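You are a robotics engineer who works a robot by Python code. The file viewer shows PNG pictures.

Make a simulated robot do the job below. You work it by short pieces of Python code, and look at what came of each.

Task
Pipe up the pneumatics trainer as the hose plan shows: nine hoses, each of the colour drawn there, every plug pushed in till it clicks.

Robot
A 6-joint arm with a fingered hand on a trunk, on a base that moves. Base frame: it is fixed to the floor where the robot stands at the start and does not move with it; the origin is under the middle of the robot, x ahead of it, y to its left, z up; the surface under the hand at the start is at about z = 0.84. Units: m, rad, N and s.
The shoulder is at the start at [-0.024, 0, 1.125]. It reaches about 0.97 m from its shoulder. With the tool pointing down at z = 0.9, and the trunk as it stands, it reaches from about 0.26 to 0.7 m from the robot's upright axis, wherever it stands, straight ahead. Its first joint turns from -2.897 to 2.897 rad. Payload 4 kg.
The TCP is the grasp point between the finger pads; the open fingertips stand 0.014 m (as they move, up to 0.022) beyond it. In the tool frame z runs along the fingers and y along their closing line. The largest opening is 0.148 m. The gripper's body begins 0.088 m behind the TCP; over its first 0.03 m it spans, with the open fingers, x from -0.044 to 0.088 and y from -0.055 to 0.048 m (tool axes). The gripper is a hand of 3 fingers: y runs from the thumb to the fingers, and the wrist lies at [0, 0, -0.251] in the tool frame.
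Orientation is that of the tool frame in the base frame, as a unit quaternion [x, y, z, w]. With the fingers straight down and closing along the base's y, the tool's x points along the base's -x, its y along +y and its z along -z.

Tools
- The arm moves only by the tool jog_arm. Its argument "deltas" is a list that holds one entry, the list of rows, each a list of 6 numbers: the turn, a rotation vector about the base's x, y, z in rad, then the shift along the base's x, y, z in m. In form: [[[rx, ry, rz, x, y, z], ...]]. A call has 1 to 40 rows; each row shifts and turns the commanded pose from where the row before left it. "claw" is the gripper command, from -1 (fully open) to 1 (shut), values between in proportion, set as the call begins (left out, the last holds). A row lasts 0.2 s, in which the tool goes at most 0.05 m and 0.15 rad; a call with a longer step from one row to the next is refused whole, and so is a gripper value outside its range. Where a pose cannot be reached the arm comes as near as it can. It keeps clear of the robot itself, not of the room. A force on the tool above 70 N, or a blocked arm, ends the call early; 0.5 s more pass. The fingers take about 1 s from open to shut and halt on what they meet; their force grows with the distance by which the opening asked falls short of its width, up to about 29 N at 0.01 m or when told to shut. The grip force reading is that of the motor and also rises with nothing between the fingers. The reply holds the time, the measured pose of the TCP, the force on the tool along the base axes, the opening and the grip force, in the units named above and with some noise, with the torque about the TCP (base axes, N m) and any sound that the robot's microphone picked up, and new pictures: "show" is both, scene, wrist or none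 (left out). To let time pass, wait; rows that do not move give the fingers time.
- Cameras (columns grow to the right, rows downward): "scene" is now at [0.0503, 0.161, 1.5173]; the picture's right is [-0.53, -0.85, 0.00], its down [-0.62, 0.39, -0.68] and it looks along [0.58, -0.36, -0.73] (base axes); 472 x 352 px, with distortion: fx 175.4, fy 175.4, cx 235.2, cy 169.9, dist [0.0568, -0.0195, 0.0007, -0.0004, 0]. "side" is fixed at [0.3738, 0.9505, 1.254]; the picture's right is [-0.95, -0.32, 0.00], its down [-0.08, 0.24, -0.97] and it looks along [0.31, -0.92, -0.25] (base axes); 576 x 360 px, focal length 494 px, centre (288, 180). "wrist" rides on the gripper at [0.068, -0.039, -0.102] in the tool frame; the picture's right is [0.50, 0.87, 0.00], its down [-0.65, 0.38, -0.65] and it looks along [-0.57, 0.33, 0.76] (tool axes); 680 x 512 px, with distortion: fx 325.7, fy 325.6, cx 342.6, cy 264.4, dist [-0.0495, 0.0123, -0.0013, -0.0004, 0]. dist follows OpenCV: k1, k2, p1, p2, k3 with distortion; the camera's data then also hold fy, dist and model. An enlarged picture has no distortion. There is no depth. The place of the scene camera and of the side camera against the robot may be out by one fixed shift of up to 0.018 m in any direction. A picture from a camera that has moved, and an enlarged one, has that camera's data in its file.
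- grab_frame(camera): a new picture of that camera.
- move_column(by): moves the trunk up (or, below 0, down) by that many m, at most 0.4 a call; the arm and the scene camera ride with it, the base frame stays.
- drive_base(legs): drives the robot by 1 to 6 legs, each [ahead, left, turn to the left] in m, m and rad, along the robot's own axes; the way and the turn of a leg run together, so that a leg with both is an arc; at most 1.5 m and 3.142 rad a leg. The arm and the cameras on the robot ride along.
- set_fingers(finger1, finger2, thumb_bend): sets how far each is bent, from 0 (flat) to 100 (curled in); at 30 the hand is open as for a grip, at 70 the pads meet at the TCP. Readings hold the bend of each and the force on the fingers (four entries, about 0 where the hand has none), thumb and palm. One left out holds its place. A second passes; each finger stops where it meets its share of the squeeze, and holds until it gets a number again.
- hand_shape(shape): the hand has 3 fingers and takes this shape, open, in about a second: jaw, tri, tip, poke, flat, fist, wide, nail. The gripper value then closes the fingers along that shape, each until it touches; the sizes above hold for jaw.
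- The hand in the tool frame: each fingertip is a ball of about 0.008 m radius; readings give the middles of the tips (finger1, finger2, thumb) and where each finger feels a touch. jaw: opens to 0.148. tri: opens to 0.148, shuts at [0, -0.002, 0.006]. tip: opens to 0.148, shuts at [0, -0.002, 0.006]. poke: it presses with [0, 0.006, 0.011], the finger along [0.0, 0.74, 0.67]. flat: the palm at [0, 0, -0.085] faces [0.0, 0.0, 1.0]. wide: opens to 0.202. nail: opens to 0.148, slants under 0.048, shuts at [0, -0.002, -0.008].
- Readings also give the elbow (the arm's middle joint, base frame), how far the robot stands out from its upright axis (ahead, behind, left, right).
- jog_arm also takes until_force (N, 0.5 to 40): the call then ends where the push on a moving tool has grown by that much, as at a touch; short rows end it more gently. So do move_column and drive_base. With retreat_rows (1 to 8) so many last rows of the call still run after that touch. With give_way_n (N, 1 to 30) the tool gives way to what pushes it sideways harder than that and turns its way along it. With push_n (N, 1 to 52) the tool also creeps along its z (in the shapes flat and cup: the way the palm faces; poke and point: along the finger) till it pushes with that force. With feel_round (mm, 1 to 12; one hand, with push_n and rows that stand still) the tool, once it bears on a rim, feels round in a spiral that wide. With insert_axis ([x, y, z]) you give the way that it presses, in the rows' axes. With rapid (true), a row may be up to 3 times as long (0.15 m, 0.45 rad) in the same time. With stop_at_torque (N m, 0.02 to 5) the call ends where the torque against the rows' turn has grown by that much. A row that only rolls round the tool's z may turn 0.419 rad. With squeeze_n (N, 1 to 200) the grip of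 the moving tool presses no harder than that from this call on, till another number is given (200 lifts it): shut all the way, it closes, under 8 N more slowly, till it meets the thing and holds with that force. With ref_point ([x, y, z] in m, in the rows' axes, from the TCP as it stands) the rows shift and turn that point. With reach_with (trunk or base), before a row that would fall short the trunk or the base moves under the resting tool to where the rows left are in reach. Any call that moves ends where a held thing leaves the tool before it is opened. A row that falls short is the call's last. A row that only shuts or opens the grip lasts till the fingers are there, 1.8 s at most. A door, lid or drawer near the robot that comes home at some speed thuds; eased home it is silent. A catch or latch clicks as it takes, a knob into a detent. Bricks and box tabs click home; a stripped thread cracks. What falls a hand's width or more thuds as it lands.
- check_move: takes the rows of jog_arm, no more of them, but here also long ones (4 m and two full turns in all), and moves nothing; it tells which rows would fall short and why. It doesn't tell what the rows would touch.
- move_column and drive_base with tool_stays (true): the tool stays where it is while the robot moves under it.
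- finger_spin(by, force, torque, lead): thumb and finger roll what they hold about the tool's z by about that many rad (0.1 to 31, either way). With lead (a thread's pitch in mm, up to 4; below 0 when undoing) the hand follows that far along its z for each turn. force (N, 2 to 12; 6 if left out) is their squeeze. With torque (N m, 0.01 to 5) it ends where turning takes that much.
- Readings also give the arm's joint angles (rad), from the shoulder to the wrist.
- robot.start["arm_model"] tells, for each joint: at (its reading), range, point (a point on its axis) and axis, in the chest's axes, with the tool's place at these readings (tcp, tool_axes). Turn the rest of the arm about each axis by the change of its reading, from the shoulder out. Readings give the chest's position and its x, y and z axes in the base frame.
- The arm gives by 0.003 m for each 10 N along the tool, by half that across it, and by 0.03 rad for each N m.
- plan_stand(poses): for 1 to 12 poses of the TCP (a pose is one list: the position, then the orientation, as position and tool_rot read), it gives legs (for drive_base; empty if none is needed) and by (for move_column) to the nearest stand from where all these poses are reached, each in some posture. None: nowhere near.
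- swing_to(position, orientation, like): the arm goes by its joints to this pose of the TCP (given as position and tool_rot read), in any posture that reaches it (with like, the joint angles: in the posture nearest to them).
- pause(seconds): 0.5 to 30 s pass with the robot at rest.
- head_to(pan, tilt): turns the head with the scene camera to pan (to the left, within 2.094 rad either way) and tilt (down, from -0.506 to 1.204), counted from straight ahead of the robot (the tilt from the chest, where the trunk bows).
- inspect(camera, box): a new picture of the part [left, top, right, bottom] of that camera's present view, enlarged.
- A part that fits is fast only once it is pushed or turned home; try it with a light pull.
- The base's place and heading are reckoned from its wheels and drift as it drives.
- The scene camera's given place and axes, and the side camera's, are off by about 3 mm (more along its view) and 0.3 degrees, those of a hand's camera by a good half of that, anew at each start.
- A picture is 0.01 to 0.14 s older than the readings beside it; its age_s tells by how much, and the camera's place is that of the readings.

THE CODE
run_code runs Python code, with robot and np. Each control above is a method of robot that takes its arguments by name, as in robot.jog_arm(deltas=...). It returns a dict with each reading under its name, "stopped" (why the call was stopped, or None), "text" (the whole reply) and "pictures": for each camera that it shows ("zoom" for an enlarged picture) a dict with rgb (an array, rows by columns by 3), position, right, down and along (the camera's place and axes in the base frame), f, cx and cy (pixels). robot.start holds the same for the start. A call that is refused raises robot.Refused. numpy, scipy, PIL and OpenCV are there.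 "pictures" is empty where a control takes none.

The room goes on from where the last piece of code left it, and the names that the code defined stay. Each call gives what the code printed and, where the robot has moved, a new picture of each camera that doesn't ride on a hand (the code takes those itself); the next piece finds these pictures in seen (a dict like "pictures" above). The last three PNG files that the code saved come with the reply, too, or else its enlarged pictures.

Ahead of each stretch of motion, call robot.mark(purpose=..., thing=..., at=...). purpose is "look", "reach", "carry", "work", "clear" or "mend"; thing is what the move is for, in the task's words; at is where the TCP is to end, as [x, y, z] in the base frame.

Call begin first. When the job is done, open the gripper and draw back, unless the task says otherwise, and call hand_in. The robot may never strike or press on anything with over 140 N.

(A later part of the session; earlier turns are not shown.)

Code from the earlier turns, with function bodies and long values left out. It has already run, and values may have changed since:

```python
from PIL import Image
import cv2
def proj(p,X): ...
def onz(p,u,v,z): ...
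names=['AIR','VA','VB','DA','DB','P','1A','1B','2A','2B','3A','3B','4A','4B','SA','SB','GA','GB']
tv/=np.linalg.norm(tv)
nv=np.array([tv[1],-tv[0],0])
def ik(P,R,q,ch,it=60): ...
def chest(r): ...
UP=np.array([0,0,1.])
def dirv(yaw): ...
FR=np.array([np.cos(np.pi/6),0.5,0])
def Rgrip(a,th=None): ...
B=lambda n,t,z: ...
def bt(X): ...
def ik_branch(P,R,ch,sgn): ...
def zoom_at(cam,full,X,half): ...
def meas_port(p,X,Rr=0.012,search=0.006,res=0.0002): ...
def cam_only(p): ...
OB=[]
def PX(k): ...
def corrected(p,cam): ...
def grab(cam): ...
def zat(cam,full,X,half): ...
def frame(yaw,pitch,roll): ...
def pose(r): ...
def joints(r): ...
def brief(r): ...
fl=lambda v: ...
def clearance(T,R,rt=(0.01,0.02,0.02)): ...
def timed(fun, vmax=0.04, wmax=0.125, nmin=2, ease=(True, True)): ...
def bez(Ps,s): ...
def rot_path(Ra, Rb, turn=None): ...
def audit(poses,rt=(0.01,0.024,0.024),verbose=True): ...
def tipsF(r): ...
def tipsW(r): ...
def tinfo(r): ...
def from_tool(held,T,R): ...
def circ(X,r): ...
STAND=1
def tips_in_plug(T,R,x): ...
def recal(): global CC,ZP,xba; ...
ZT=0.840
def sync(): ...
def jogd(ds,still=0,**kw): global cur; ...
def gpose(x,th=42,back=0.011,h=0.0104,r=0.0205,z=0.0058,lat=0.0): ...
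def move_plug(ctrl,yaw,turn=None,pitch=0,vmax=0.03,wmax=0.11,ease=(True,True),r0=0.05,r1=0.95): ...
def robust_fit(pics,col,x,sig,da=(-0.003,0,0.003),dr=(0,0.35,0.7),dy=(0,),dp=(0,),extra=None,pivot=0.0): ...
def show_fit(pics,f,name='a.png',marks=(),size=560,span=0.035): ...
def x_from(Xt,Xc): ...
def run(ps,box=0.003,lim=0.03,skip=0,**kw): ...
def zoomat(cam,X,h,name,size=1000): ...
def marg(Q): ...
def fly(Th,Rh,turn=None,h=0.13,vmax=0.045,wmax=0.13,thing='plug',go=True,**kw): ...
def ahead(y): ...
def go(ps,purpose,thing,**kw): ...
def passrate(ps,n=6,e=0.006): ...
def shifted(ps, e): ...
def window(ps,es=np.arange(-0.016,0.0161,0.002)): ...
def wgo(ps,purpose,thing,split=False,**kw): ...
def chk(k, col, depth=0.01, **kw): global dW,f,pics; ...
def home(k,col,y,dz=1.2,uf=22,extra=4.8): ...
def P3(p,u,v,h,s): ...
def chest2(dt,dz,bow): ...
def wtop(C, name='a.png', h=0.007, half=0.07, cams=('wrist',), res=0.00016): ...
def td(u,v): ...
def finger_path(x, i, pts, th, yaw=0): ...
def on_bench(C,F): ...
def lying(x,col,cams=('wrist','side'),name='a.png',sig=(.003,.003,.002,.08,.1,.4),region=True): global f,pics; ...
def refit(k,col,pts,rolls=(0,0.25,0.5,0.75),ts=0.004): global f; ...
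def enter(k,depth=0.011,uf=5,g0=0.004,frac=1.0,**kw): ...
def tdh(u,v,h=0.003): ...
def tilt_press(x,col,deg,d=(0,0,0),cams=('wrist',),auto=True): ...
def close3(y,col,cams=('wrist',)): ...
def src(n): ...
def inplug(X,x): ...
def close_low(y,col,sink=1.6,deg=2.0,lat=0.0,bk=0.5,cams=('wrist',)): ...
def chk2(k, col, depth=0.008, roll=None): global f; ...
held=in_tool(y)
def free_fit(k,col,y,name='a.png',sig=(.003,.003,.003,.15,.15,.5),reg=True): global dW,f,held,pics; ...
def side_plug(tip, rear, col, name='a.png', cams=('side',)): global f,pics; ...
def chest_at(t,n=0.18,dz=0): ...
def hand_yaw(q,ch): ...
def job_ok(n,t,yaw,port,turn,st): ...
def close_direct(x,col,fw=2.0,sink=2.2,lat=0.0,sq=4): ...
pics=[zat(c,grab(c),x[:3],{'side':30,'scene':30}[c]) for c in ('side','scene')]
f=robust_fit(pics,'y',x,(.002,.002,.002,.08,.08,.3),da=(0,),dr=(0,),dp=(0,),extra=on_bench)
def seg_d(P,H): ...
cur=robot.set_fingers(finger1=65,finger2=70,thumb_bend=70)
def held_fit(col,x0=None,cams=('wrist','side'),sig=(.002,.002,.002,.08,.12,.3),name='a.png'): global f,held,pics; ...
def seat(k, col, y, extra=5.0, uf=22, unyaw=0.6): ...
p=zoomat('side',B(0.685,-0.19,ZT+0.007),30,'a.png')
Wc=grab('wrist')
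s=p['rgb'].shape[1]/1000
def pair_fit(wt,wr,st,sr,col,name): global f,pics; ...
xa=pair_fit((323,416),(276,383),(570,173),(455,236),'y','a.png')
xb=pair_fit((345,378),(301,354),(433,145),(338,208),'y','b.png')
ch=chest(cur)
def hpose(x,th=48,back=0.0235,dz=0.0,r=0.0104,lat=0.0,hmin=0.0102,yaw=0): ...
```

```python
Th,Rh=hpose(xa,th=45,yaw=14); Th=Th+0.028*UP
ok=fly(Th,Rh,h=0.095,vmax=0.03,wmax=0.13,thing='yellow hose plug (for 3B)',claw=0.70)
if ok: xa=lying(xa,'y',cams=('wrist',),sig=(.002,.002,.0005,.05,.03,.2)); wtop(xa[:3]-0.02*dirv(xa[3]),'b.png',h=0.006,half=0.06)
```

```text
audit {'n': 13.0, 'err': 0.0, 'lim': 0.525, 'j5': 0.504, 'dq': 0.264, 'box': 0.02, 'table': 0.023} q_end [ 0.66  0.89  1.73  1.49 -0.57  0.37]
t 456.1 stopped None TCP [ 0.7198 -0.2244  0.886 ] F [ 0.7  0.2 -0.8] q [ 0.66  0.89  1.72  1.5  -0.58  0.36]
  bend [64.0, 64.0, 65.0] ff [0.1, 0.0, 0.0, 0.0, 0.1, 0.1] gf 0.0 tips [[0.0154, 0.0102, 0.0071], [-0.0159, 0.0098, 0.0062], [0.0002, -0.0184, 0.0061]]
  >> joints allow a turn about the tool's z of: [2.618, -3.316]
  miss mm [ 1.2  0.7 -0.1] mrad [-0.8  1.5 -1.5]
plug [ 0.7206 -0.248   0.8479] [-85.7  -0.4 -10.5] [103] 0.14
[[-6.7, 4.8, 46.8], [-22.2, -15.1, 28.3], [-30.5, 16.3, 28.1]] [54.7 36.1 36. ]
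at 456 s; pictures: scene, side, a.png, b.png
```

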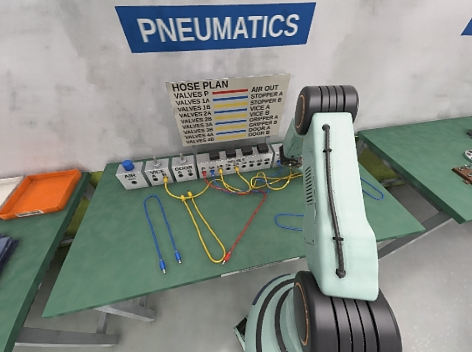

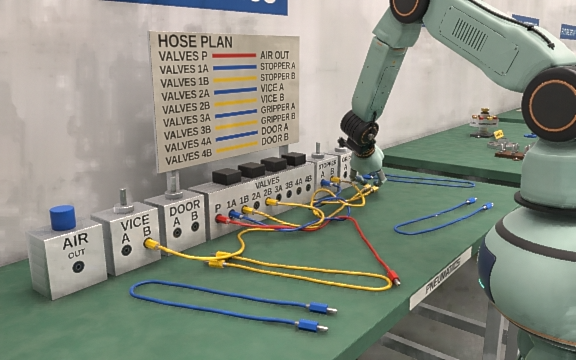

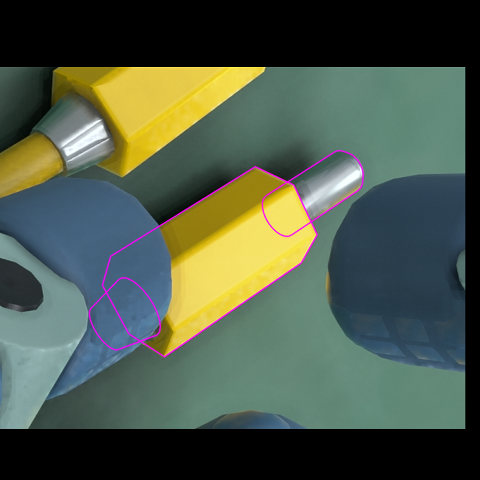

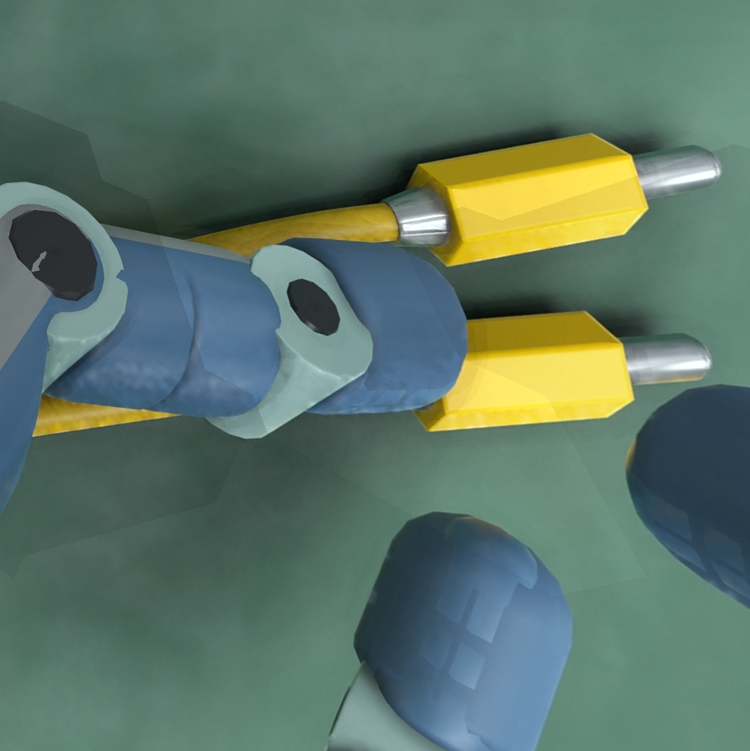

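```python
def hose_down(x,col,thing,th=45,yaw=0,back=0.0235,hmin=0.0107,claw=0.79,dz=0.0,uf=4,purpose='reach'):
    Tg,Rg=hpose(x,th=th,yaw=yaw,back=back,r=0.0115,hmin=hmin,dz=dz); Ta,Ra=pose(cur); rp=rot_path(Ra,Rg)
    ps=timed(lambda s:(bez([Ta,Tg+0.02*UP,Tg+0.012*UP,Tg],s),rp(min(1,s/0.7))),vmax=0.011,nmin=4); audit(ps)
    go(ps,purpose,thing,claw=claw,squeeze_n=8,**({} if uf is None else dict(until_force=uf))); tinfo(cur)
    y=lying(x,col,cams=('wrist',),sig=(.002,.002,.0005,.05,.03,.2)); F=frame(y[3],y[4],0); print([(F.T@(t-y[:3])*1e3).round(1).tolist() for t in tipsW(cur)]); return y
xa=hose_down(xa,'y','yellow hose plug (for 3B)',th=43,yaw=14,back=0.0245,uf=None)
```

```text
audit {'n': 5.0, 'err': 0.0, 'lim': 0.844, 'j5': 0.55, 'dq': 0.016, 'box': 0.012, 'table': -0.004} q_end [ 0.66  0.94  1.69  1.51 -0.55  0.37]
t 457.3 stopped None TCP [ 0.7185 -0.2249  0.8586] F [0.6 0.2 2.8] q [ 0.66  0.94  1.7   1.5  -0.55  0.38]
  bend [65.0, 66.0, 66.0] ff [0.0, 0.6, 0.0, 0.0, 2.2, 0.0] gf 0.1 tips [[0.0139, 0.0081, 0.0057], [-0.0145, 0.0083, 0.0063], [0.0003, -0.0151, 0.0058]]
  >> touch: [-, [-0.0152, 0.0029, 0.0152], [-0.0052, -0.0158, 0.015]]
  >> joints allow a turn about the tool's z of: [2.618, -3.316]
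  miss mm [-0.3 -1.2 -0.4] mrad [-2.7 -5.7 -2. ]
  touch f2 [-11.7 -10.1  15.2] h 1.3
  touch th [-12.4  11.1  15. ] h 1.1
plug [ 0.7205 -0.2482  0.8473] [-85.9   0.1  -3.2] [99] 0.33
[[-9.1, 4.4, 20.0], [-22.5, -13.8, 2.8], [-28.8, 13.2, 4.0]] [27.3 10.  11.3]
[[-9.1, 4.4, 20.0], [-22.5, -13.8, 2.8], [-28.8, 13.2, 4.1]]
at 457 s; pictures: scene, side, a.png
```

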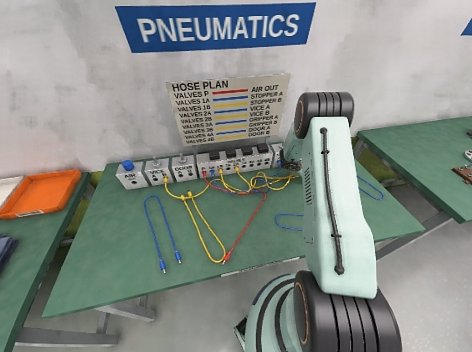

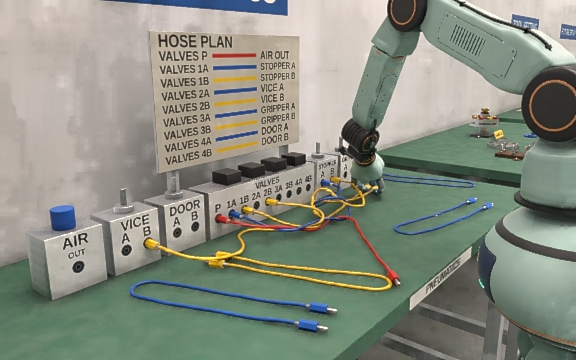

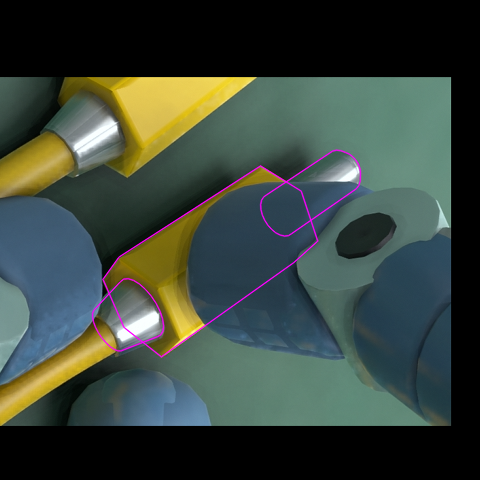

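```python
def hose_close(x,col,thing,port,cams=('wrist',),lift=((0,0,2),(0,0,5),(0,0,6))):
    global cur
    cur=robot.set_fingers(finger1=65,finger2=70,thumb_bend=70); brief(cur); tinfo(cur); print(tipsF(cur).round(1).tolist())
    y=held_fit(col,x,cams=('wrist',),name='b.png',sig=(.002,.002,.001,.08,.06,.3))
    robot.mark(purpose='carry',thing=thing,at=fl(PX(port)-0.05*nv))
    jogd(list(lift)); print(tipsF(cur).round(1).tolist())
    return held_fit(col,cams=cams,sig=(.002,.002,.003,.08,.2,.3))
y=hose_close(xa,'y','yellow hose plug to VALVES 3B','3B')
```

```text
t 458.6 stopped None TCP [ 0.7184 -0.2253  0.8581] F [-0.7 -0.1  1.8] q [ 0.66  0.95  1.7   1.5  -0.55  0.38]
  bend [65.0, 66.0, 70.0] ff [0.1, 0.6, 0.0, 0.0, 0.0, 0.0] gf 0.5 tips [[0.0148, 0.0094, 0.0057], [-0.0113, 0.0083, 0.0064], [-0.0005, -0.0078, 0.0061]]
  >> mean force: [0.49, 0.29, 1.33]
  >> touch: [-, [-0.012, 0.0026, 0.0172], -]
  touch f2 [-9.1 -8.3 17.2] h -0.7
[[17.5, -0.7, 5.7], [-5.6, -12.8, 6.4], [-4.3, 6.5, 6.1]]
plug [ 0.72   -0.2506  0.8472] [-81.9   1.9   2. ] [81] 0.29
tips [[-7.9, 4.4, 19.3], [-22.5, -10.3, 3.4], [-25.1, 8.8, 4.6]] pitch in hand 48.7 yaw -10.0
t 460.0 stopped None TCP [ 0.7183 -0.2244  0.8724] F [-0.1  0.7  0.4] q [ 0.67  0.92  1.71  1.53 -0.55  0.35]
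  bend [65.0, 66.0, 70.0] ff [0.0, 0.0, 0.0, 0.0, 0.0, 0.0] gf 0.0 tips [[0.0148, 0.0094, 0.0057], [-0.0119, 0.0066, 0.0076], [-0.0004, -0.009, 0.007]]
  >> joints allow a turn about the tool's z of: [2.618, -3.316]
  moved [ 0.4  0.4 13.1]
[[17.5, -0.7, 5.7], [-7.0, -11.7, 7.6], [-4.8, 7.6, 7.0]]
plug [ 0.7212 -0.2493  0.8575] [-81.1  -6.9 -11.3] [82] 0.3
tips [[-10.3, 3.7, 20.7], [-22.6, -9.7, 0.9], [-24.8, 9.5, 2.6]] pitch in hand 39.9 yaw -9.3
at 460 s; pictures: scene, side, b.png, a.png
```

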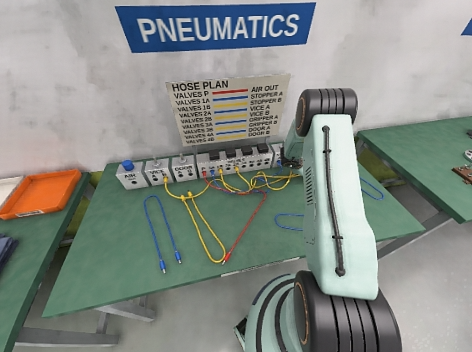

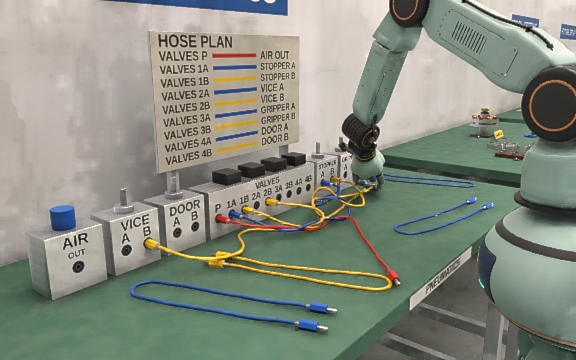

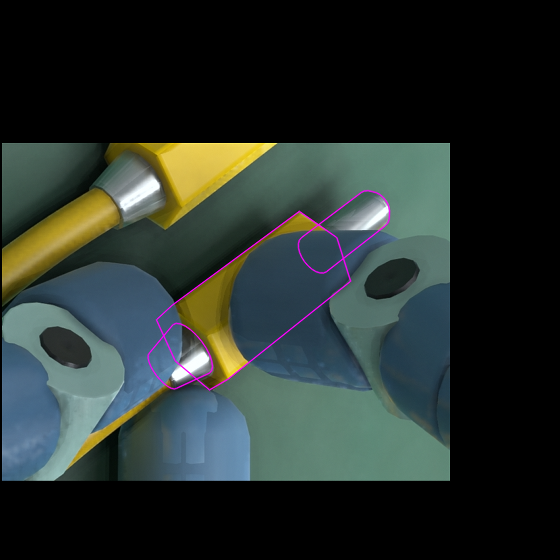

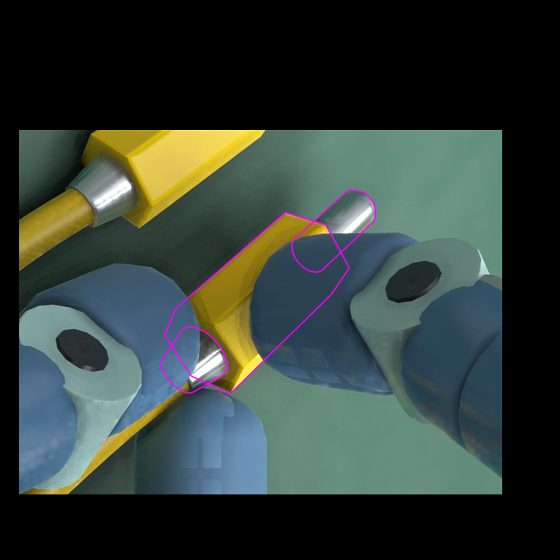

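```python
def carry2(k,turn,via,gap=0.013,thing='',vmax=0.028,wmax=0.125,r0=0.03,r1=0.85,last=(-0.010,0.035),go=True,yaw=0,pitch=0,**kw):
    Cb=PX(k)-nv*(gap+0.030)
    ps=move_plug([B(*v) for v in via]+[Cb+last[0]*nv+last[1]*UP,Cb],yaw,turn=turn,pitch=pitch,vmax=vmax,wmax=wmax,r0=r0,r1=r1)
    if not go:
        audit(ps,(0.017,0.012,0.012))
        for p_ in ps[::3]: x=from_tool(held,*p_); print('  ',bt(x[:3]).round(3),np.degrees(x[3:5]).round())
        return ps
    robot.mark(purpose='carry',thing=thing,at=fl(ps[-1][0])); ok=run(ps,**kw); tinfo(cur); print(tipsF(cur).round(1).tolist()); return ok
via=[(0.70,-0.25,0.93),(0.67,-0.18,0.98),(0.69,-0.04,0.98),(0.73,0.05,0.96)]
ps=carry2('3B',81,via,go=False)
ok=carry2('3B',81,via,thing='yellow hose plug to VALVES 3B')
if ok and not cur['stopped']: y=free_fit('3B','y',from_tool(held,*pose(cur)),sig=(.004,.004,.004,.2,.2,.6))
```

```text
audit {'n': 16.0, 'err': 0.0, 'lim': 0.21, 'j5': 0.482, 'dq': 0.185, 'box': 0.022, 'table': 0.026} q_end [ 0.55  0.76  2.18 -0.43 -0.76  1.17]
   [ 0.717 -0.248  0.871] [-81.  -7.]
   [ 0.697 -0.203  0.932] [-66.  -6.]
   [ 0.695 -0.122  0.959] [-47.  -4.]
   [ 0.71  -0.036  0.959] [-26.  -2.]
   [0.74  0.034 0.931] [-5. -0.]
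   [0.763 0.05  0.885] [-0. -0.]
audit {'n': 16.0, 'err': 0.0, 'lim': 0.21, 'j5': 0.482, 'dq': 0.185, 'box': 0.022, 'table': 0.022} q_end [ 0.55  0.76  2.18 -0.43 -0.76  1.17]
t 461.2 stopped stopped in row 5: the held thing left the tool; the commanded pose is now the measured one TCP [ 0.6985 -0.2047  0.9253] F [-0.2 -0.3 -0.4] q [ 0.67  0.74  1.91  1.33 -0.5   0.43]
  bend [65.0, 67.0, 70.0] ff [0.1, 0.0, 0.0, 0.0, 0.0, 0.1] gf 0.0 tips [[0.0148, 0.0094, 0.0057], [-0.0111, 0.0063, 0.0069], [-0.0001, -0.0081, 0.0063]]
  >> joints allow a turn about the tool's z of: [2.443, -3.316]
  >> stopped in row 5: the held thing left the tool; the commanded pose is now the measured one
  miss mm [ -39.1 -256.    29.4] mrad [   55.8   108.6 -1279.9]
[[17.5, -0.7, 5.7], [-6.5, -11.0, 6.9], [-4.1, 7.0, 6.3]]
at 461 s; pictures: scene, side
```

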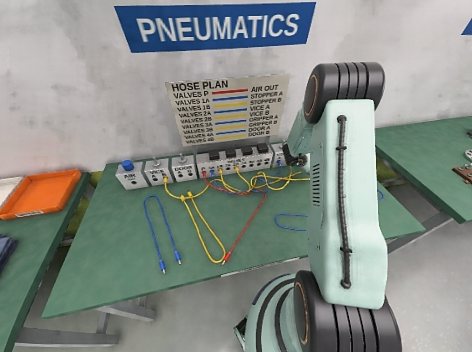

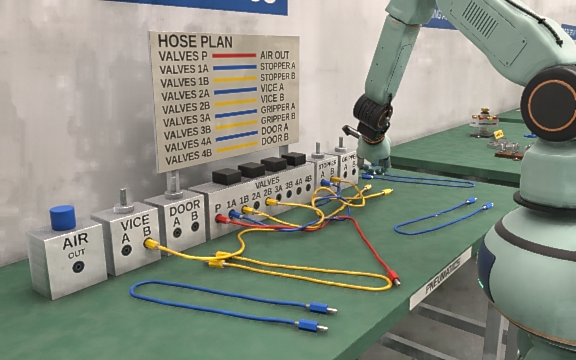

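```python
sync(); p=zoomat('side',B(0.685,-0.22,ZT+0.007),36,'a.png'); Wc=grab('wrist'); Image.fromarray(cv2.resize(Wc['rgb'],None,fx=1.5,fy=1.5,interpolation=cv2.INTER_CUBIC)).save('c.png')
```

```text
at 461 s; pictures: a.png, c.png
```

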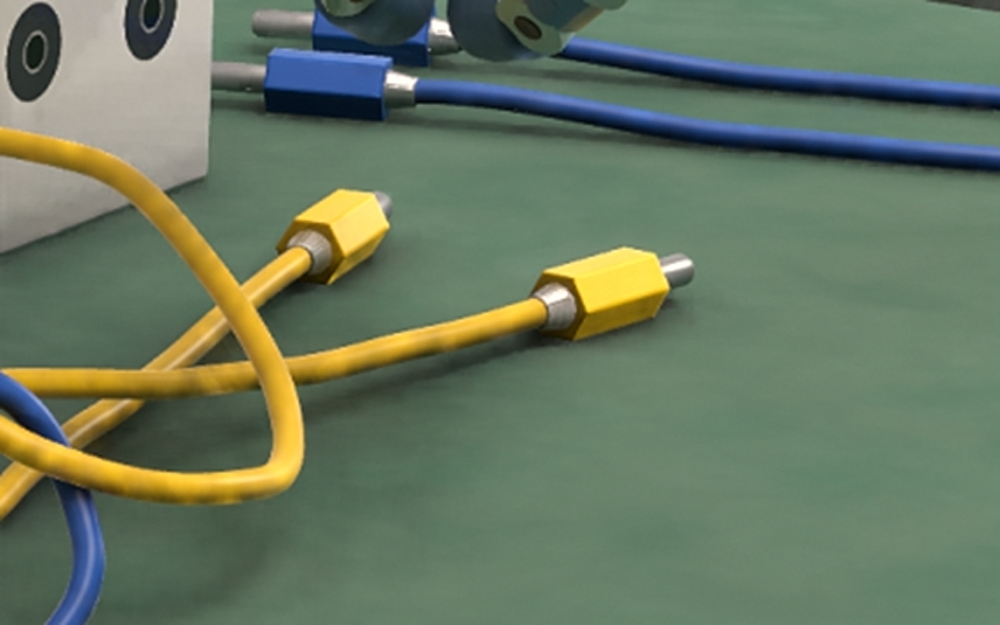

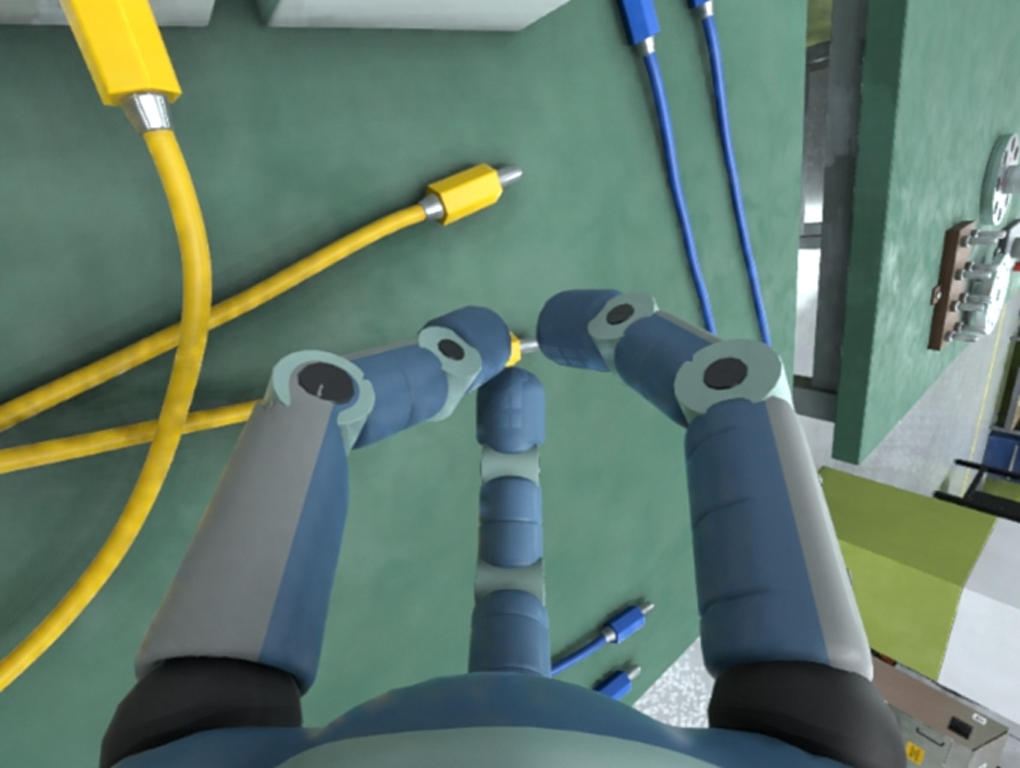

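```python
s=p['rgb'].shape[1]/1000
xa=pair_fit((539/1.5,346/1.5),(455/1.5,364/1.5),(683,268),(538,312),'y','a.png')
xb=pair_fit((521/1.5,174/1.5),(420/1.5,212/1.5),(381,206),(300,258),'y','b.png')
ch=chest(cur)
for sg in (-1,1):
    for th in (14,20,27,40,50): q=ik_branch(*gpose(xa,th=th,back=0.009),ch,sg); print(sg,th,q.round(2),round(clearance(*gpose(xa,th=th,back=0.009),(0.021,)*3)[0],3))
print(joints(cur))
```

```text
[ 0.6779 -0.2475  0.847 ] -98.66403448702619 0.048991272080020035
plug [ 0.6789 -0.2454  0.8476] [-99.1  -0.1  -3.8] [24, 106] 0.29
[ 0.7459 -0.2512  0.847 ] -81.29231131518945 0.051000466220048196
plug [ 0.7455 -0.2504  0.8478] [-80.   -0.7   1.4] [144, 77] 0.39
-1 14 [ 0.86  0.95  1.44  2.85 -0.65 -0.62] 0.038
-1 20 [ 0.81  0.94  1.47  2.65 -0.63 -0.42] 0.037
-1 27 [ 0.76  0.95  1.5   2.43 -0.65 -0.18] 0.035
-1 40 [ 0.68  0.99  1.52  2.1  -0.77  0.18] 0.028
-1 50 [ 0.62  1.04  1.51  1.93 -0.9   0.36] 0.022
1 14 [ 0.85  0.95  1.44 -0.3   0.65  2.52] 0.038
1 20 [ 0.81  0.94  1.47 -0.49  0.63  2.72] 0.037
1 27 [ 0.76  0.95  1.5  -0.71  0.65  2.96] 0.035
1 40 [ 0.68  0.99  1.52 -1.04  0.77 -2.97] 0.028
1 50 [ 0.62  1.04  1.51 -1.21  0.9  -2.78] 0.022
[ 0.67   0.735  1.911  1.328 -0.503  0.428]
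at 461 s; pictures: a.png, b.png
```

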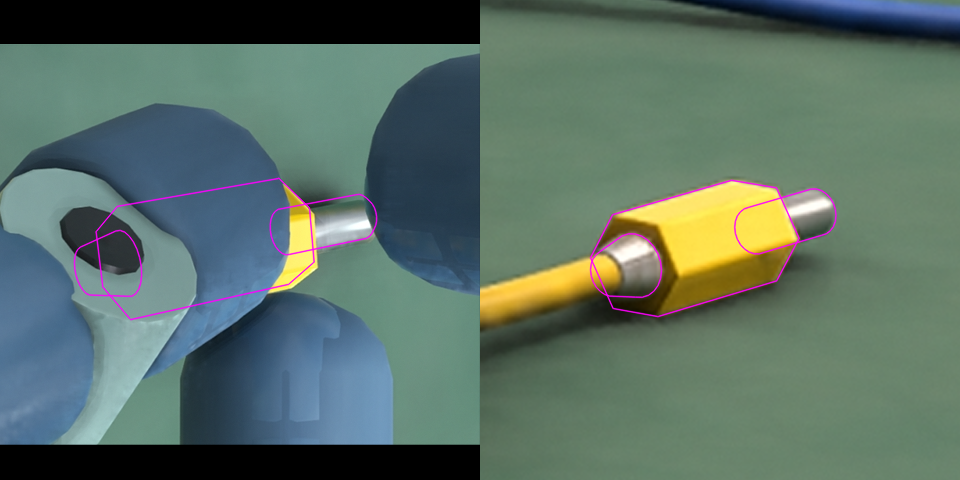

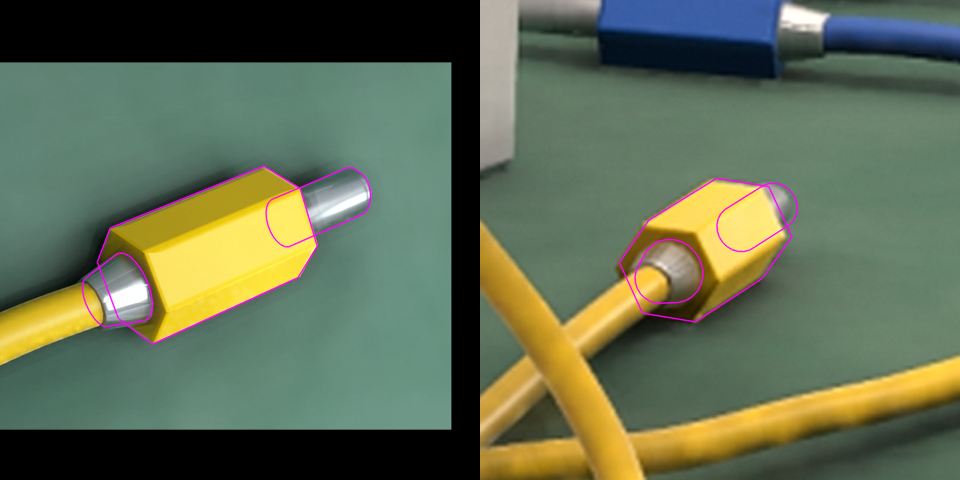

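```python
Sc=grab('scene'); D=grab('side')
im=cv2.resize(Sc['rgb'],None,fx=2.6,fy=2.6,interpolation=cv2.INTER_CUBIC)
for n_ in np.arange(0.1,1.0,0.1):
    for t_ in np.arange(-0.7,1.0,0.1):
        u=proj(Sc,B(n_,t_,0.03))[0]*2.6
        if n_<0.65: cv2.circle(im,(int(u[0]),int(u[1])),2,(255,0,0),-1)
        if abs(n_-0.4)<0.01: cv2.putText(im,f'{t_:.1f}',(int(u[0])-10,int(u[1])-4),0,0.35,(255,255,0),1)
Image.fromarray(im).save('a.png')
z=corrected(robot.inspect(camera='side',box=[352,220,576,360])['pictures']['zoom'],'side'); Image.fromarray(cv2.resize(z['rgb'],None,fx=1.8,fy=1.8)).save('b.png')
print(bt(Sc['position']),bt(D['position']))
for uv in [(453,221),(412,146),(330,134)]: print(bt(onz(Sc,*uv,ZT)))
print(bt(onz(D,372+(1-1),165,ZT)))
```

```text
[0.1727 0.2661 1.5463] [0.018  1.0206 1.2486]
[ 0.3569 -0.7066  0.84  ]
[ 0.8127 -0.9688  0.84  ]
[ 1.0319 -0.5627  0.84  ]
[ 0.9089 -0.5646  0.84  ]
at 461 s; pictures: a.png, b.png
```

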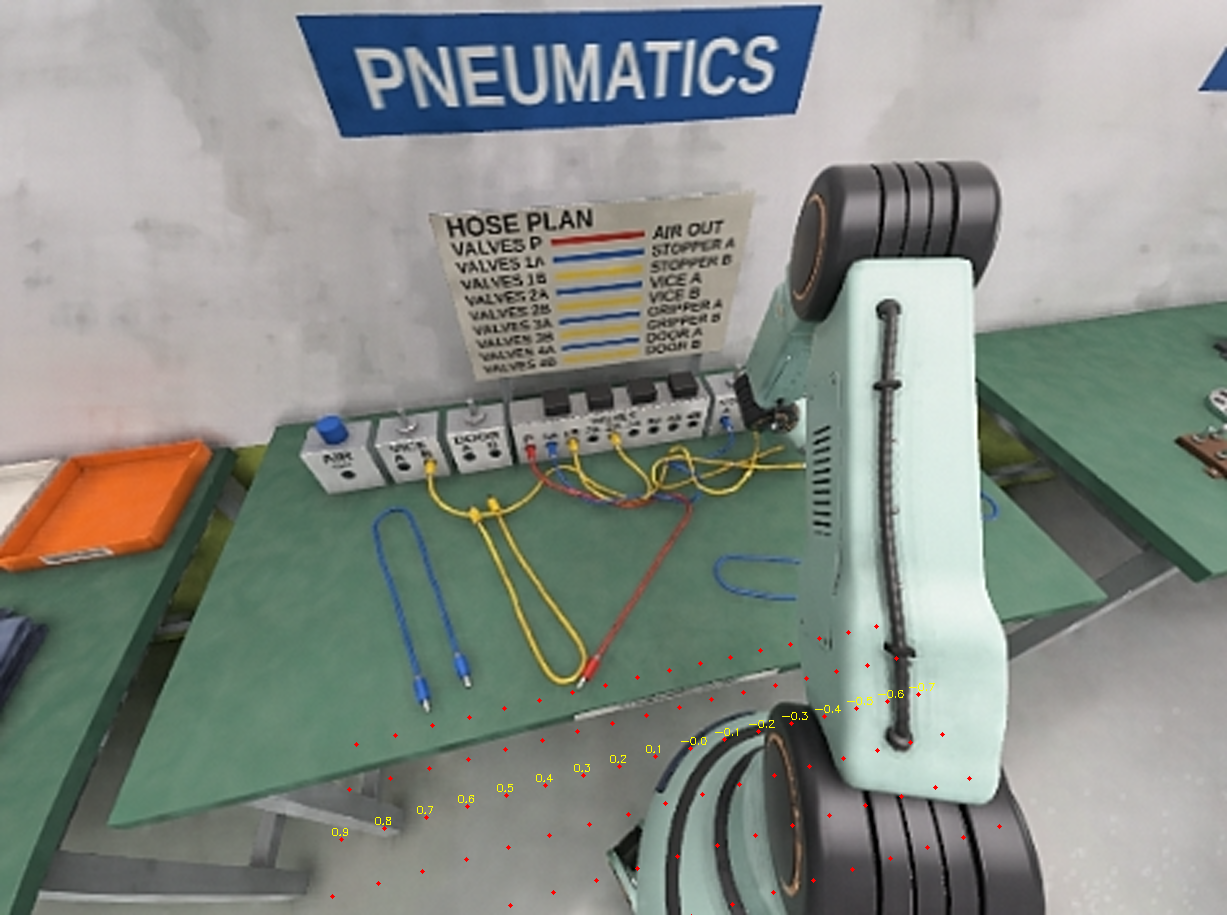

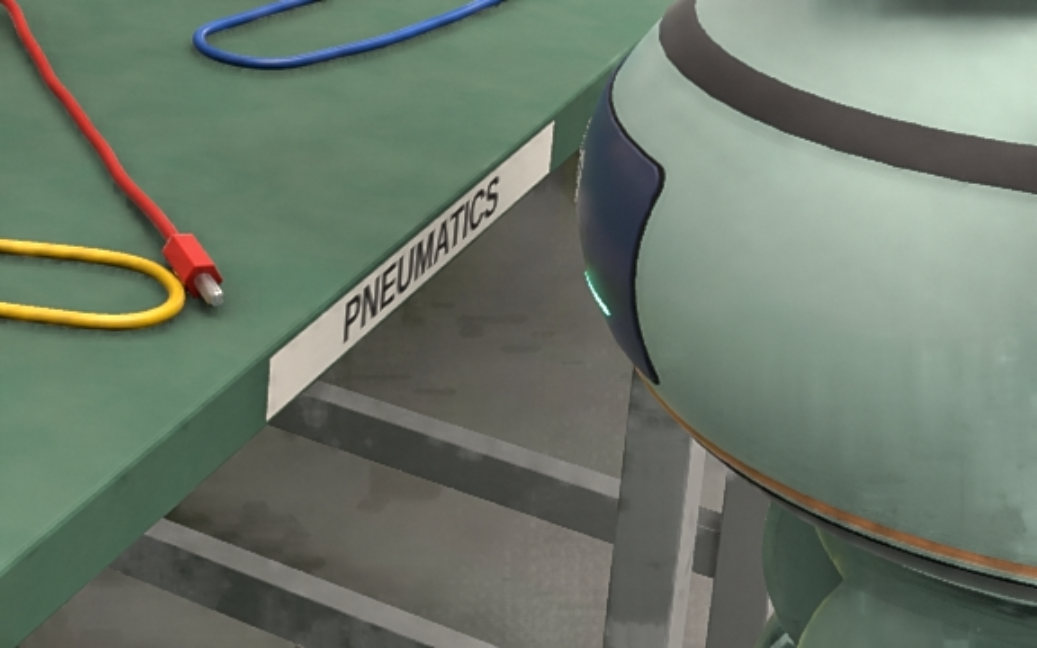

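```python
def job_ok(n,t,yaw,port,turn,st,sn=0.18):
    ch=chest_at(st,sn); x=np.r_[B(n,t,ZT+0.007),np.radians(yaw),0,0]; out=[]
    R1=Rgrip(nv,np.radians(52)); T1=PX(port)-0.03*nv+0.008*UP
    for sb in (-1,1):
        qb=ik_branch(T1,R1,ch,sb)
        if qb is None: continue
        for sa in (-1,1):
            ps_=[gpose(x,th=th,back=0.008) for th in np.linspace(50,14,7)]; qa=ik_branch(*ps_[0],ch,sa)
            if qa is None: continue
            Q=[qa]; E=0
            for P_ in ps_[1:]: q_,e_=ik(*P_,Q[-1],ch); Q.append(q_); E=max(E,e_)
            if E>1e-3: continue
            Q=np.array(Q); yw=np.unwrap([hand_yaw(qa+(qb-qa)*s,ch) for s in np.linspace(0,1,30)]); tr=np.degrees(yw[-1]-yw[0])
            if abs(tr-turn)<90: out.append((min(marg(Q)[0],marg(qb[None])[0]),'-+'[sa>0]+'-+'[sb>0],np.abs(Q[:,4]).min(),abs(qb[4]),qb[2],marg(Q[:1])[0]))
    return sorted(out,reverse=True)
def table(J,sts,sn):
    for nm,j in J.items():
        s=nm.ljust(7)
        for st in sts:
            o=[v for v in job_ok(*j,st,sn) if v[0]>0.0]; o.sort(key=lambda v:-(min(v[0],0.3)+(0.1 if v[1][0]==v[1][1] else 0)))
            s+=f' |{st:5.2f} '+(f'{o[0][1]} m{o[0][0]:.2f} j{o[0][2]:.2f}' if o else '      none    ')
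        print(s)
J2={'Y4a':(0.679,-0.245,-99,'3B',99),'Y4b':(0.7455,-0.25,-80,'GB',80),'B4l':(0.82,-0.375,18,'3A',-18),'B4l GA':(0.82,-0.375,18,'GA',-18),'B4r':(0.84,-0.425,18,'GA',-18),'B4r 3A':(0.84,-0.425,18,'3A',-18),'B3f':(0.46,-0.29,-98,'4A',98),'B3n':(0.405,-0.28,-98,'4A',98)}
for sn in (0.18,0.16): print(sn); table(J2,(-0.15,-0.10,-0.05,0.0,0.05),sn)
for nm,j in J2.items():
    x=np.r_[B(j[0],j[1],ZT+0.007),np.radians(j[2]),0,0]; print(nm,[round(clearance(*gpose(x,th=th,back=0.009),(0.021,)*3)[0]*1e3) for th in (14,30,50)])
```

```text
0.18
Y4a     |-0.15 -- m0.11 j0.59 |-0.10 -- m0.11 j0.58 |-0.05 -- m0.10 j0.58 | 0.00 -- m0.08 j0.59 | 0.05 -- m0.05 j0.61
Y4b     |-0.15 -- m0.08 j0.62 |-0.10 -- m0.07 j0.60 |-0.05 -- m0.04 j0.59 | 0.00 -- m0.01 j0.58 | 0.05       none    
B4l     |-0.15 +- m0.70 j0.48 |-0.10 +- m0.61 j0.56 |-0.05 +- m0.55 j0.64 | 0.00 +- m0.50 j0.73 | 0.05       none    
B4l GA  |-0.15 +- m0.48 j0.48 |-0.10 +- m0.52 j0.56 |-0.05 ++ m0.25 j0.64 | 0.00 ++ m0.41 j0.73 | 0.05       none    
B4r     |-0.15 +- m0.48 j0.58 |-0.10 +- m0.52 j0.66 |-0.05       none     | 0.00       none     | 0.05       none    
B4r 3A  |-0.15 +- m0.70 j0.58 |-0.10 +- m0.61 j0.66 |-0.05       none     | 0.00       none     | 0.05       none    
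B3f     |-0.15 -- m0.10 j0.20 |-0.10 -- m0.14 j0.19 |-0.05 -- m0.18 j0.18 | 0.00 -- m0.23 j0.17 | 0.05 -- m0.29 j0.19
B3n     |-0.15       none     |-0.10       none     |-0.05 -- m0.02 j0.19 | 0.00 -- m0.07 j0.15 | 0.05 -- m0.14 j0.12
0.16
Y4a     |-0.15 -- m0.09 j0.64 |-0.10 -- m0.08 j0.63 |-0.05 -- m0.07 j0.63 | 0.00 -- m0.05 j0.64 | 0.05 -- m0.03 j0.66
Y4b     |-0.15 -- m0.06 j0.67 |-0.10 -- m0.05 j0.65 |-0.05 -- m0.02 j0.64 | 0.00       none     | 0.05       none    
B4l     |-0.15 +- m0.76 j0.50 |-0.10 +- m0.68 j0.58 |-0.05 +- m0.61 j0.66 | 0.00       none     | 0.05       none    
B4l GA  |-0.15 +- m0.55 j0.50 |-0.10 +- m0.59 j0.58 |-0.05 ++ m0.26 j0.66 | 0.00       none     | 0.05       none    
B4r     |-0.15 +- m0.55 j0.59 |-0.10 +- m0.38 j0.67 |-0.05       none     | 0.00       none     | 0.05       none    
B4r 3A  |-0.15 +- m0.72 j0.59 |-0.10 +- m0.38 j0.67 |-0.05       none     | 0.00       none     | 0.05       none    
B3f     |-0.15 -- m0.16 j0.21 |-0.10 -- m0.20 j0.20 |-0.05 -- m0.24 j0.20 | 0.00 -- m0.29 j0.20 | 0.05 -- m0.35 j0.23
B3n     |-0.15       none     |-0.10 -- m0.03 j0.20 |-0.05 -- m0.07 j0.17 | 0.00 -- m0.12 j0.15 | 0.05 -- m0.19 j0.14
Y4a [38, 33, 22]
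Y4b [-25, -21, -14]
B4l [0, 20, 49]
B4l GA [0, 20, 49]
B4r [36, 47, 70]
B4r 3A [36, 47, 70]
B3f [252, 246, 239]
B3n [306, 301, 294]
at 461 s; pictures: none, as the robot has not moved
```

```python
def drive_to(n,t,thing,stay=True):
    global cur,STAND
    xy=np.array(cur['robot x, y, heading']); d=B(n,t,0)[:2]-xy[:2]; c,s_=np.cos(xy[2]),np.sin(xy[2]); leg=[float(c*d[0]+s_*d[1]),float(-s_*d[0]+c*d[1]),0.0]; print('leg',np.round(leg,3))
    robot.mark(purpose='reach',thing=thing,at=fl(pose(cur)[0]+(0 if stay else np.r_[d,0])))
    cur=robot.drive_base(legs=[leg],**({'tool_stays':True} if stay else {})); brief(cur); sync(); STAND+=1; print('base',bt(np.r_[cur['robot x, y, heading'][:2],0]),cur['robot x, y, heading'][2])
def port_obs(cam,keys,search=0.008):
    full=grab(cam); H,W=full['rgb'].shape[:2]; c=0
    for k in keys:
        X=PX(k); uv=proj(full,X)[0]
        if (X-full['position'])@full['along']<0.05 or not(15<uv[0]<W-15 and 15<uv[1]<H-15): continue
        raw=zoom_at(cam,full,circ(X,0.02),57 if cam=='wrist' else 40); p_=corrected(raw,cam); m=meas_port(p_,X,Rr=0.011,search=search)
        if m and m['n']>=50 and abs(m['r']-0.011)<0.0009:
            OB.append((cam,STAND,k,cam_only(raw),m['uv'])); print('  ',cam,k,(bt(m['X']-X)*1e3).round(1)[1:],m['n']); c+=1
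    return c
drive_to(0.175,-0.10,'yellow hose plug (for 3B)')
port_obs('scene',names); port_obs('wrist',names)
```

```text
leg [-0.073 -0.187  0.   ]
t 465.9 stopped None TCP [ 0.6981 -0.2054  0.9252] F [ 0.4 -0.6  0. ] q [ 0.24  0.7   1.98  1.69 -0.7   0.45]
  bend [65.0, 67.0, 70.0] ff [0.0, 0.0, 0.0, 0.0, 0.0, 0.1] gf 0.1 tips [[0.0148, 0.0094, 0.0057], [-0.0111, 0.0063, 0.0069], [-0.0001, -0.0081, 0.0063]]
base [ 0.1797 -0.1023  0.    ] -0.005
   scene AIR [-2.3  1.7] 72
   scene VA [-1.7  1.3] 72
   scene VB [-1.7  1.4] 52
   scene DA [-1.6  0.8] 72
   scene DB [-1.4  1.1] 72
   scene P [-1.3  0.7] 52
   scene 1A [-1.1  0.9] 53
   scene 2A [-1.1  0.8] 71
   scene 2B [-0.9  0.6] 51
   scene 3A [-0.9  0.7] 72
   scene 3B [-1.   0.5] 72
   scene 4A [-0.9  0.3] 70
   scene 4B [-0.8  0.6] 71
at 466 s; pictures: scene, side, 2626_zoom.png, 2627_zoom.png, 2628_zoom.png
```

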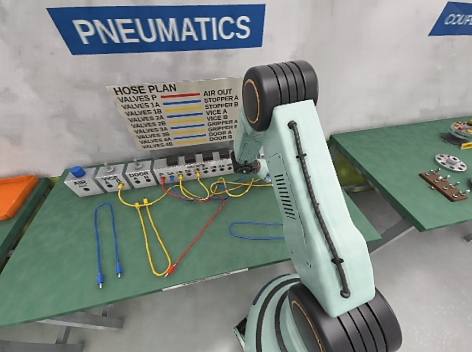

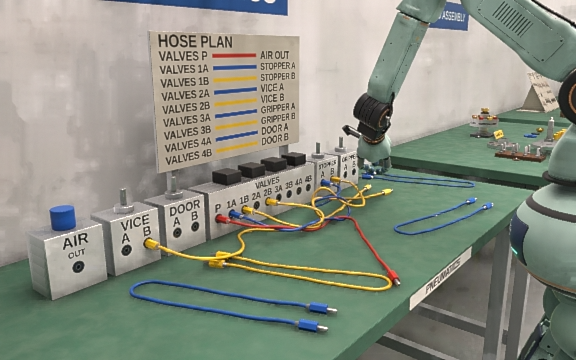

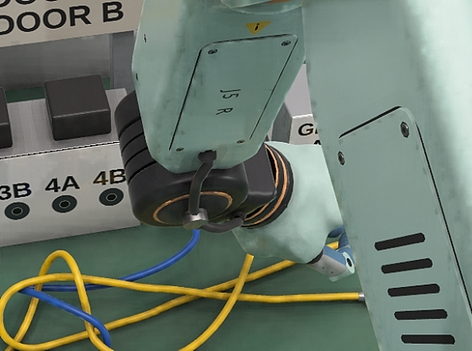

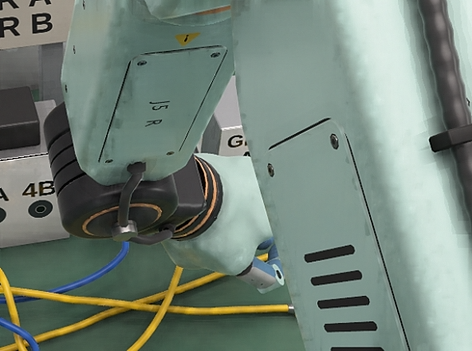

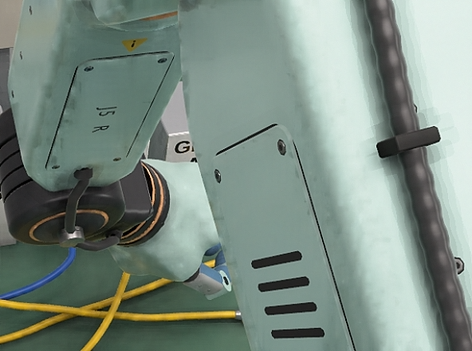

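```python
recal(); ch0=(chest(cur)[0]+0.2*tv,chest(cur)[1])
Th,Rh=gpose(xa,th=27,back=0.0092,h=0.0108); Th=Th+0.022*UP
Ta,Ra=pose(cur); rp=rot_path(Ra,Rh); ps=timed(lambda s:(bez([Ta,0.5*(Ta+Th)+0.015*UP,Th+0.02*UP,Th],s),rp(min(1,s/0.9))),vmax=0.025,wmax=0.13); audit(ps)
ok=go(ps,'mend','dropped yellow hose plug (for 3B)',claw=0.66)
if ok: xa=lying(xa,'y',cams=('wrist',),sig=(.003,.003,.0005,.05,.03,.2))
```

```text
rms 0.9606300899064907
side [-3.1  4.8  4.2 -2.8 -1.6  1. ] [3.7 4.5 2.5 3.5 2.8 3.9]
scene [-1.4  2.7 14.1  8.3 -0.5  2. ] [1.1 1.8 0.6 1.9 1.1 0.6]
wrist [ 0.5 -1.8 -3.4 -1.7  3.2 -1.2] [0.4 0.3 0.3 0.6 1.  0.8]
z 0.8848968959349105 bench [[ 0.8024 -0.1588 -0.36  ]
 [ 0.8017 -0.1589 -0.3594]
 [ 0.8017 -0.1598 -0.3609]] [0.0004 0.0003 0.0014]
0.8064521041442543 0.13354160122477393
audit {'n': 7.0, 'err': 0.0, 'lim': 0.403, 'j5': 0.7, 'dq': 0.169, 'box': 0.039, 'table': 0.021} q_end [ 0.41  0.81  1.7   2.46 -0.74  0.14]
t 467.5 stopped None TCP [ 0.6805 -0.244   0.8824] F [-0.5 -0.8 -0.3] q [ 0.41  0.81  1.7   2.45 -0.74  0.14]
  bend [63.0, 63.0, 64.0] ff [0.0, 0.0, 0.0, 0.0, 0.0, 0.1] gf 0.1 tips [[0.0171, 0.0093, 0.0058], [-0.0183, 0.0101, 0.0053], [-0.0001, -0.019, 0.0061]]
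  >> joints allow a turn about the tool's z of: [2.793, -3.142]
  miss mm [ 1.2 -1.4 -0.2] mrad [-4.1 -0.2  2.2]
plug [ 0.6799 -0.2456  0.8473] [-100.    -1.6   -1.4] [111] 0.3
[[17.5, 0.4, 39.3], [-9.3, -18.4, 26.0], [-8.5, 15.9, 25.8]] [46.6 33.3 33.1]
at 468 s; pictures: scene, side, a.png
```

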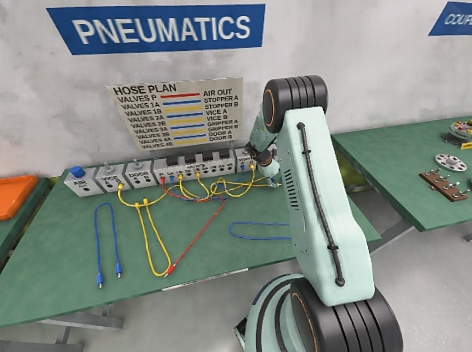

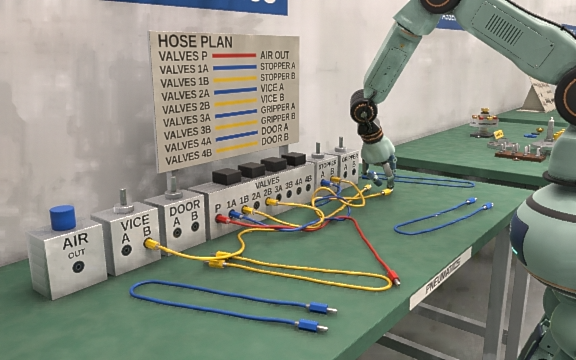

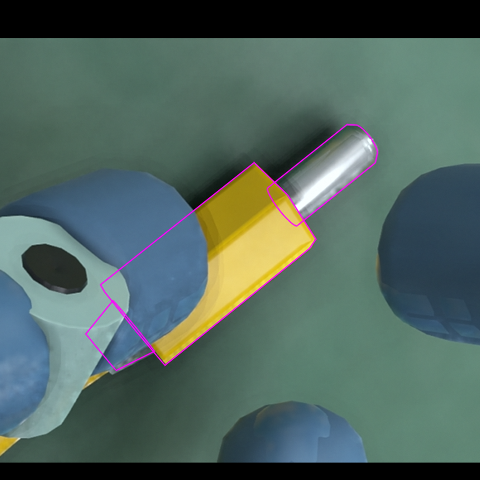

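```python
def press(x,col,thing,purpose='reach',back=0.0092,h=0.0100,th=14.5,lat=0.0):
    Tg,Rg=gpose(x,th=th,back=back,h=h,lat=lat); Ta,Ra=pose(cur); rp=rot_path(Ra,Rg)
    ps=timed(lambda s:(bez([Ta,Tg+0.016*UP,Tg+0.008*UP,Tg],s),rp(min(1,s/0.7))),vmax=0.011,nmin=4); audit(ps)
    if not go(ps,purpose,thing): return x,False
    tinfo(cur); x=x.copy(); x[4]=-0.21; x[2]=ZT+0.0098; y=lying(x,col,cams=('wrist',),region=False); F=frame(y[3],y[4],0); tp=np.array([F.T@(t-y[:3])*1e3 for t in tipsW(cur)]); print('pitched',tp.round(1).tolist())
    good=y[4]<-0.16 and tp[1:,2].mean()<-0.6 and abs(tp[1:,1].mean())<2.2 and -12.5<tp[1:,0].mean()<-7.5 and 0.5<cur['finger forces'][0]<5.5
    print('GOOD' if good else 'CHECK'); return y,good
y,good=press(xa,'y','dropped yellow hose plug (for 3B)','mend')
if good:
    lat=-tips_in_plug(*pose(cur),np.r_[y[:5],0])[1:,1].mean()*0.7; y=close_low(y,'y',lat=lat)
```

```text
audit {'n': 4.0, 'err': 0.0, 'lim': 0.114, 'j5': 0.595, 'dq': 0.173, 'box': 0.037, 'table': -0.002} q_end [ 0.51  0.82  1.7   2.75 -0.6  -0.16]
t 468.8 stopped None TCP [ 0.6804 -0.2454  0.8577] F [ 0.3 -0.7  4.3] q [ 0.51  0.82  1.7   2.75 -0.6  -0.16]
  bend [62.0, 63.0, 64.0] ff [3.5, 0.0, 0.0, 0.1, 0.7, 0.0] gf 0.1 tips [[0.0193, 0.0101, 0.0063], [-0.0183, 0.0101, 0.0053], [-0.0001, -0.019, 0.0061]]
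  >> touch: [[0.0164, 0.0086, 0.013], -, [-0.0048, -0.022, 0.0148]]
  >> joints allow a turn about the tool's z of: [3.142, -2.793]
  miss mm [ 0.4 -0.4 -0.5] mrad [ 0.1 -0.3 -1.2]
  touch f1 [18.5  0.8 13. ] h 12.0
  touch th [-15.2  16.7  14.8] h 2.0
plug [ 0.6795 -0.2473  0.8503] [-100.7  -12.6    2.7] [99] 0.26
[[20.2, 1.2, 9.0], [-11.4, -17.9, 2.0], [-10.4, 16.4, 1.5]] [19.3 12.3 11.8]
pitched [[17.7, 1.2, 13.2], [-11.6, -17.9, -0.6], [-10.4, 16.4, -0.8]]
GOOD
t 469.7 stopped None TCP [ 0.6811 -0.2434  0.8586] F [ 0.4 -0.6  2.9] q [ 0.49  0.83  1.7   2.69 -0.61 -0.09]
  bend [64.0, 66.0, 66.0] ff [3.7, 2.4, 0.0, 0.1, 3.6, 0.0] gf 2.5 tips [[0.0179, 0.0098, 0.0051], [-0.013, 0.0084, 0.0065], [-0.0004, -0.0159, 0.006]]
  >> mean force: [-0.68, -1.03, 2.78]
  >> touch: [[0.014, 0.0078, 0.0113], [-0.0115, 0.0042, 0.0059], [-0.0024, -0.0117, 0.0093]]
  >> joints allow a turn about the tool's z of: [2.967, -2.793]
  miss mm [ 0.4  0.8 -0.1] mrad [-4.5 -1.5  1.2]
  touch f1 [16.   0.2 11.3] h 12.3
  touch f2 [-7.9 -9.4  5.9] h 10.7
  touch th [-7.9  8.9  9.3] h 7.4
plug [ 0.6804 -0.2466  0.8495] [-100.4  -11.     0.6] [90] 0.29
[[19.7, 0.6, 9.4], [-6.2, -13.7, 0.2], [-7.6, 13.6, 0.5]] [18.9  9.7  9.9]
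tips in the pitched plug [[17.5, 0.6, 13.0], [-6.1, -13.7, -1.0], [-7.6, 13.6, -1.0]]
at 470 s; pictures: scene, side, a.png
```

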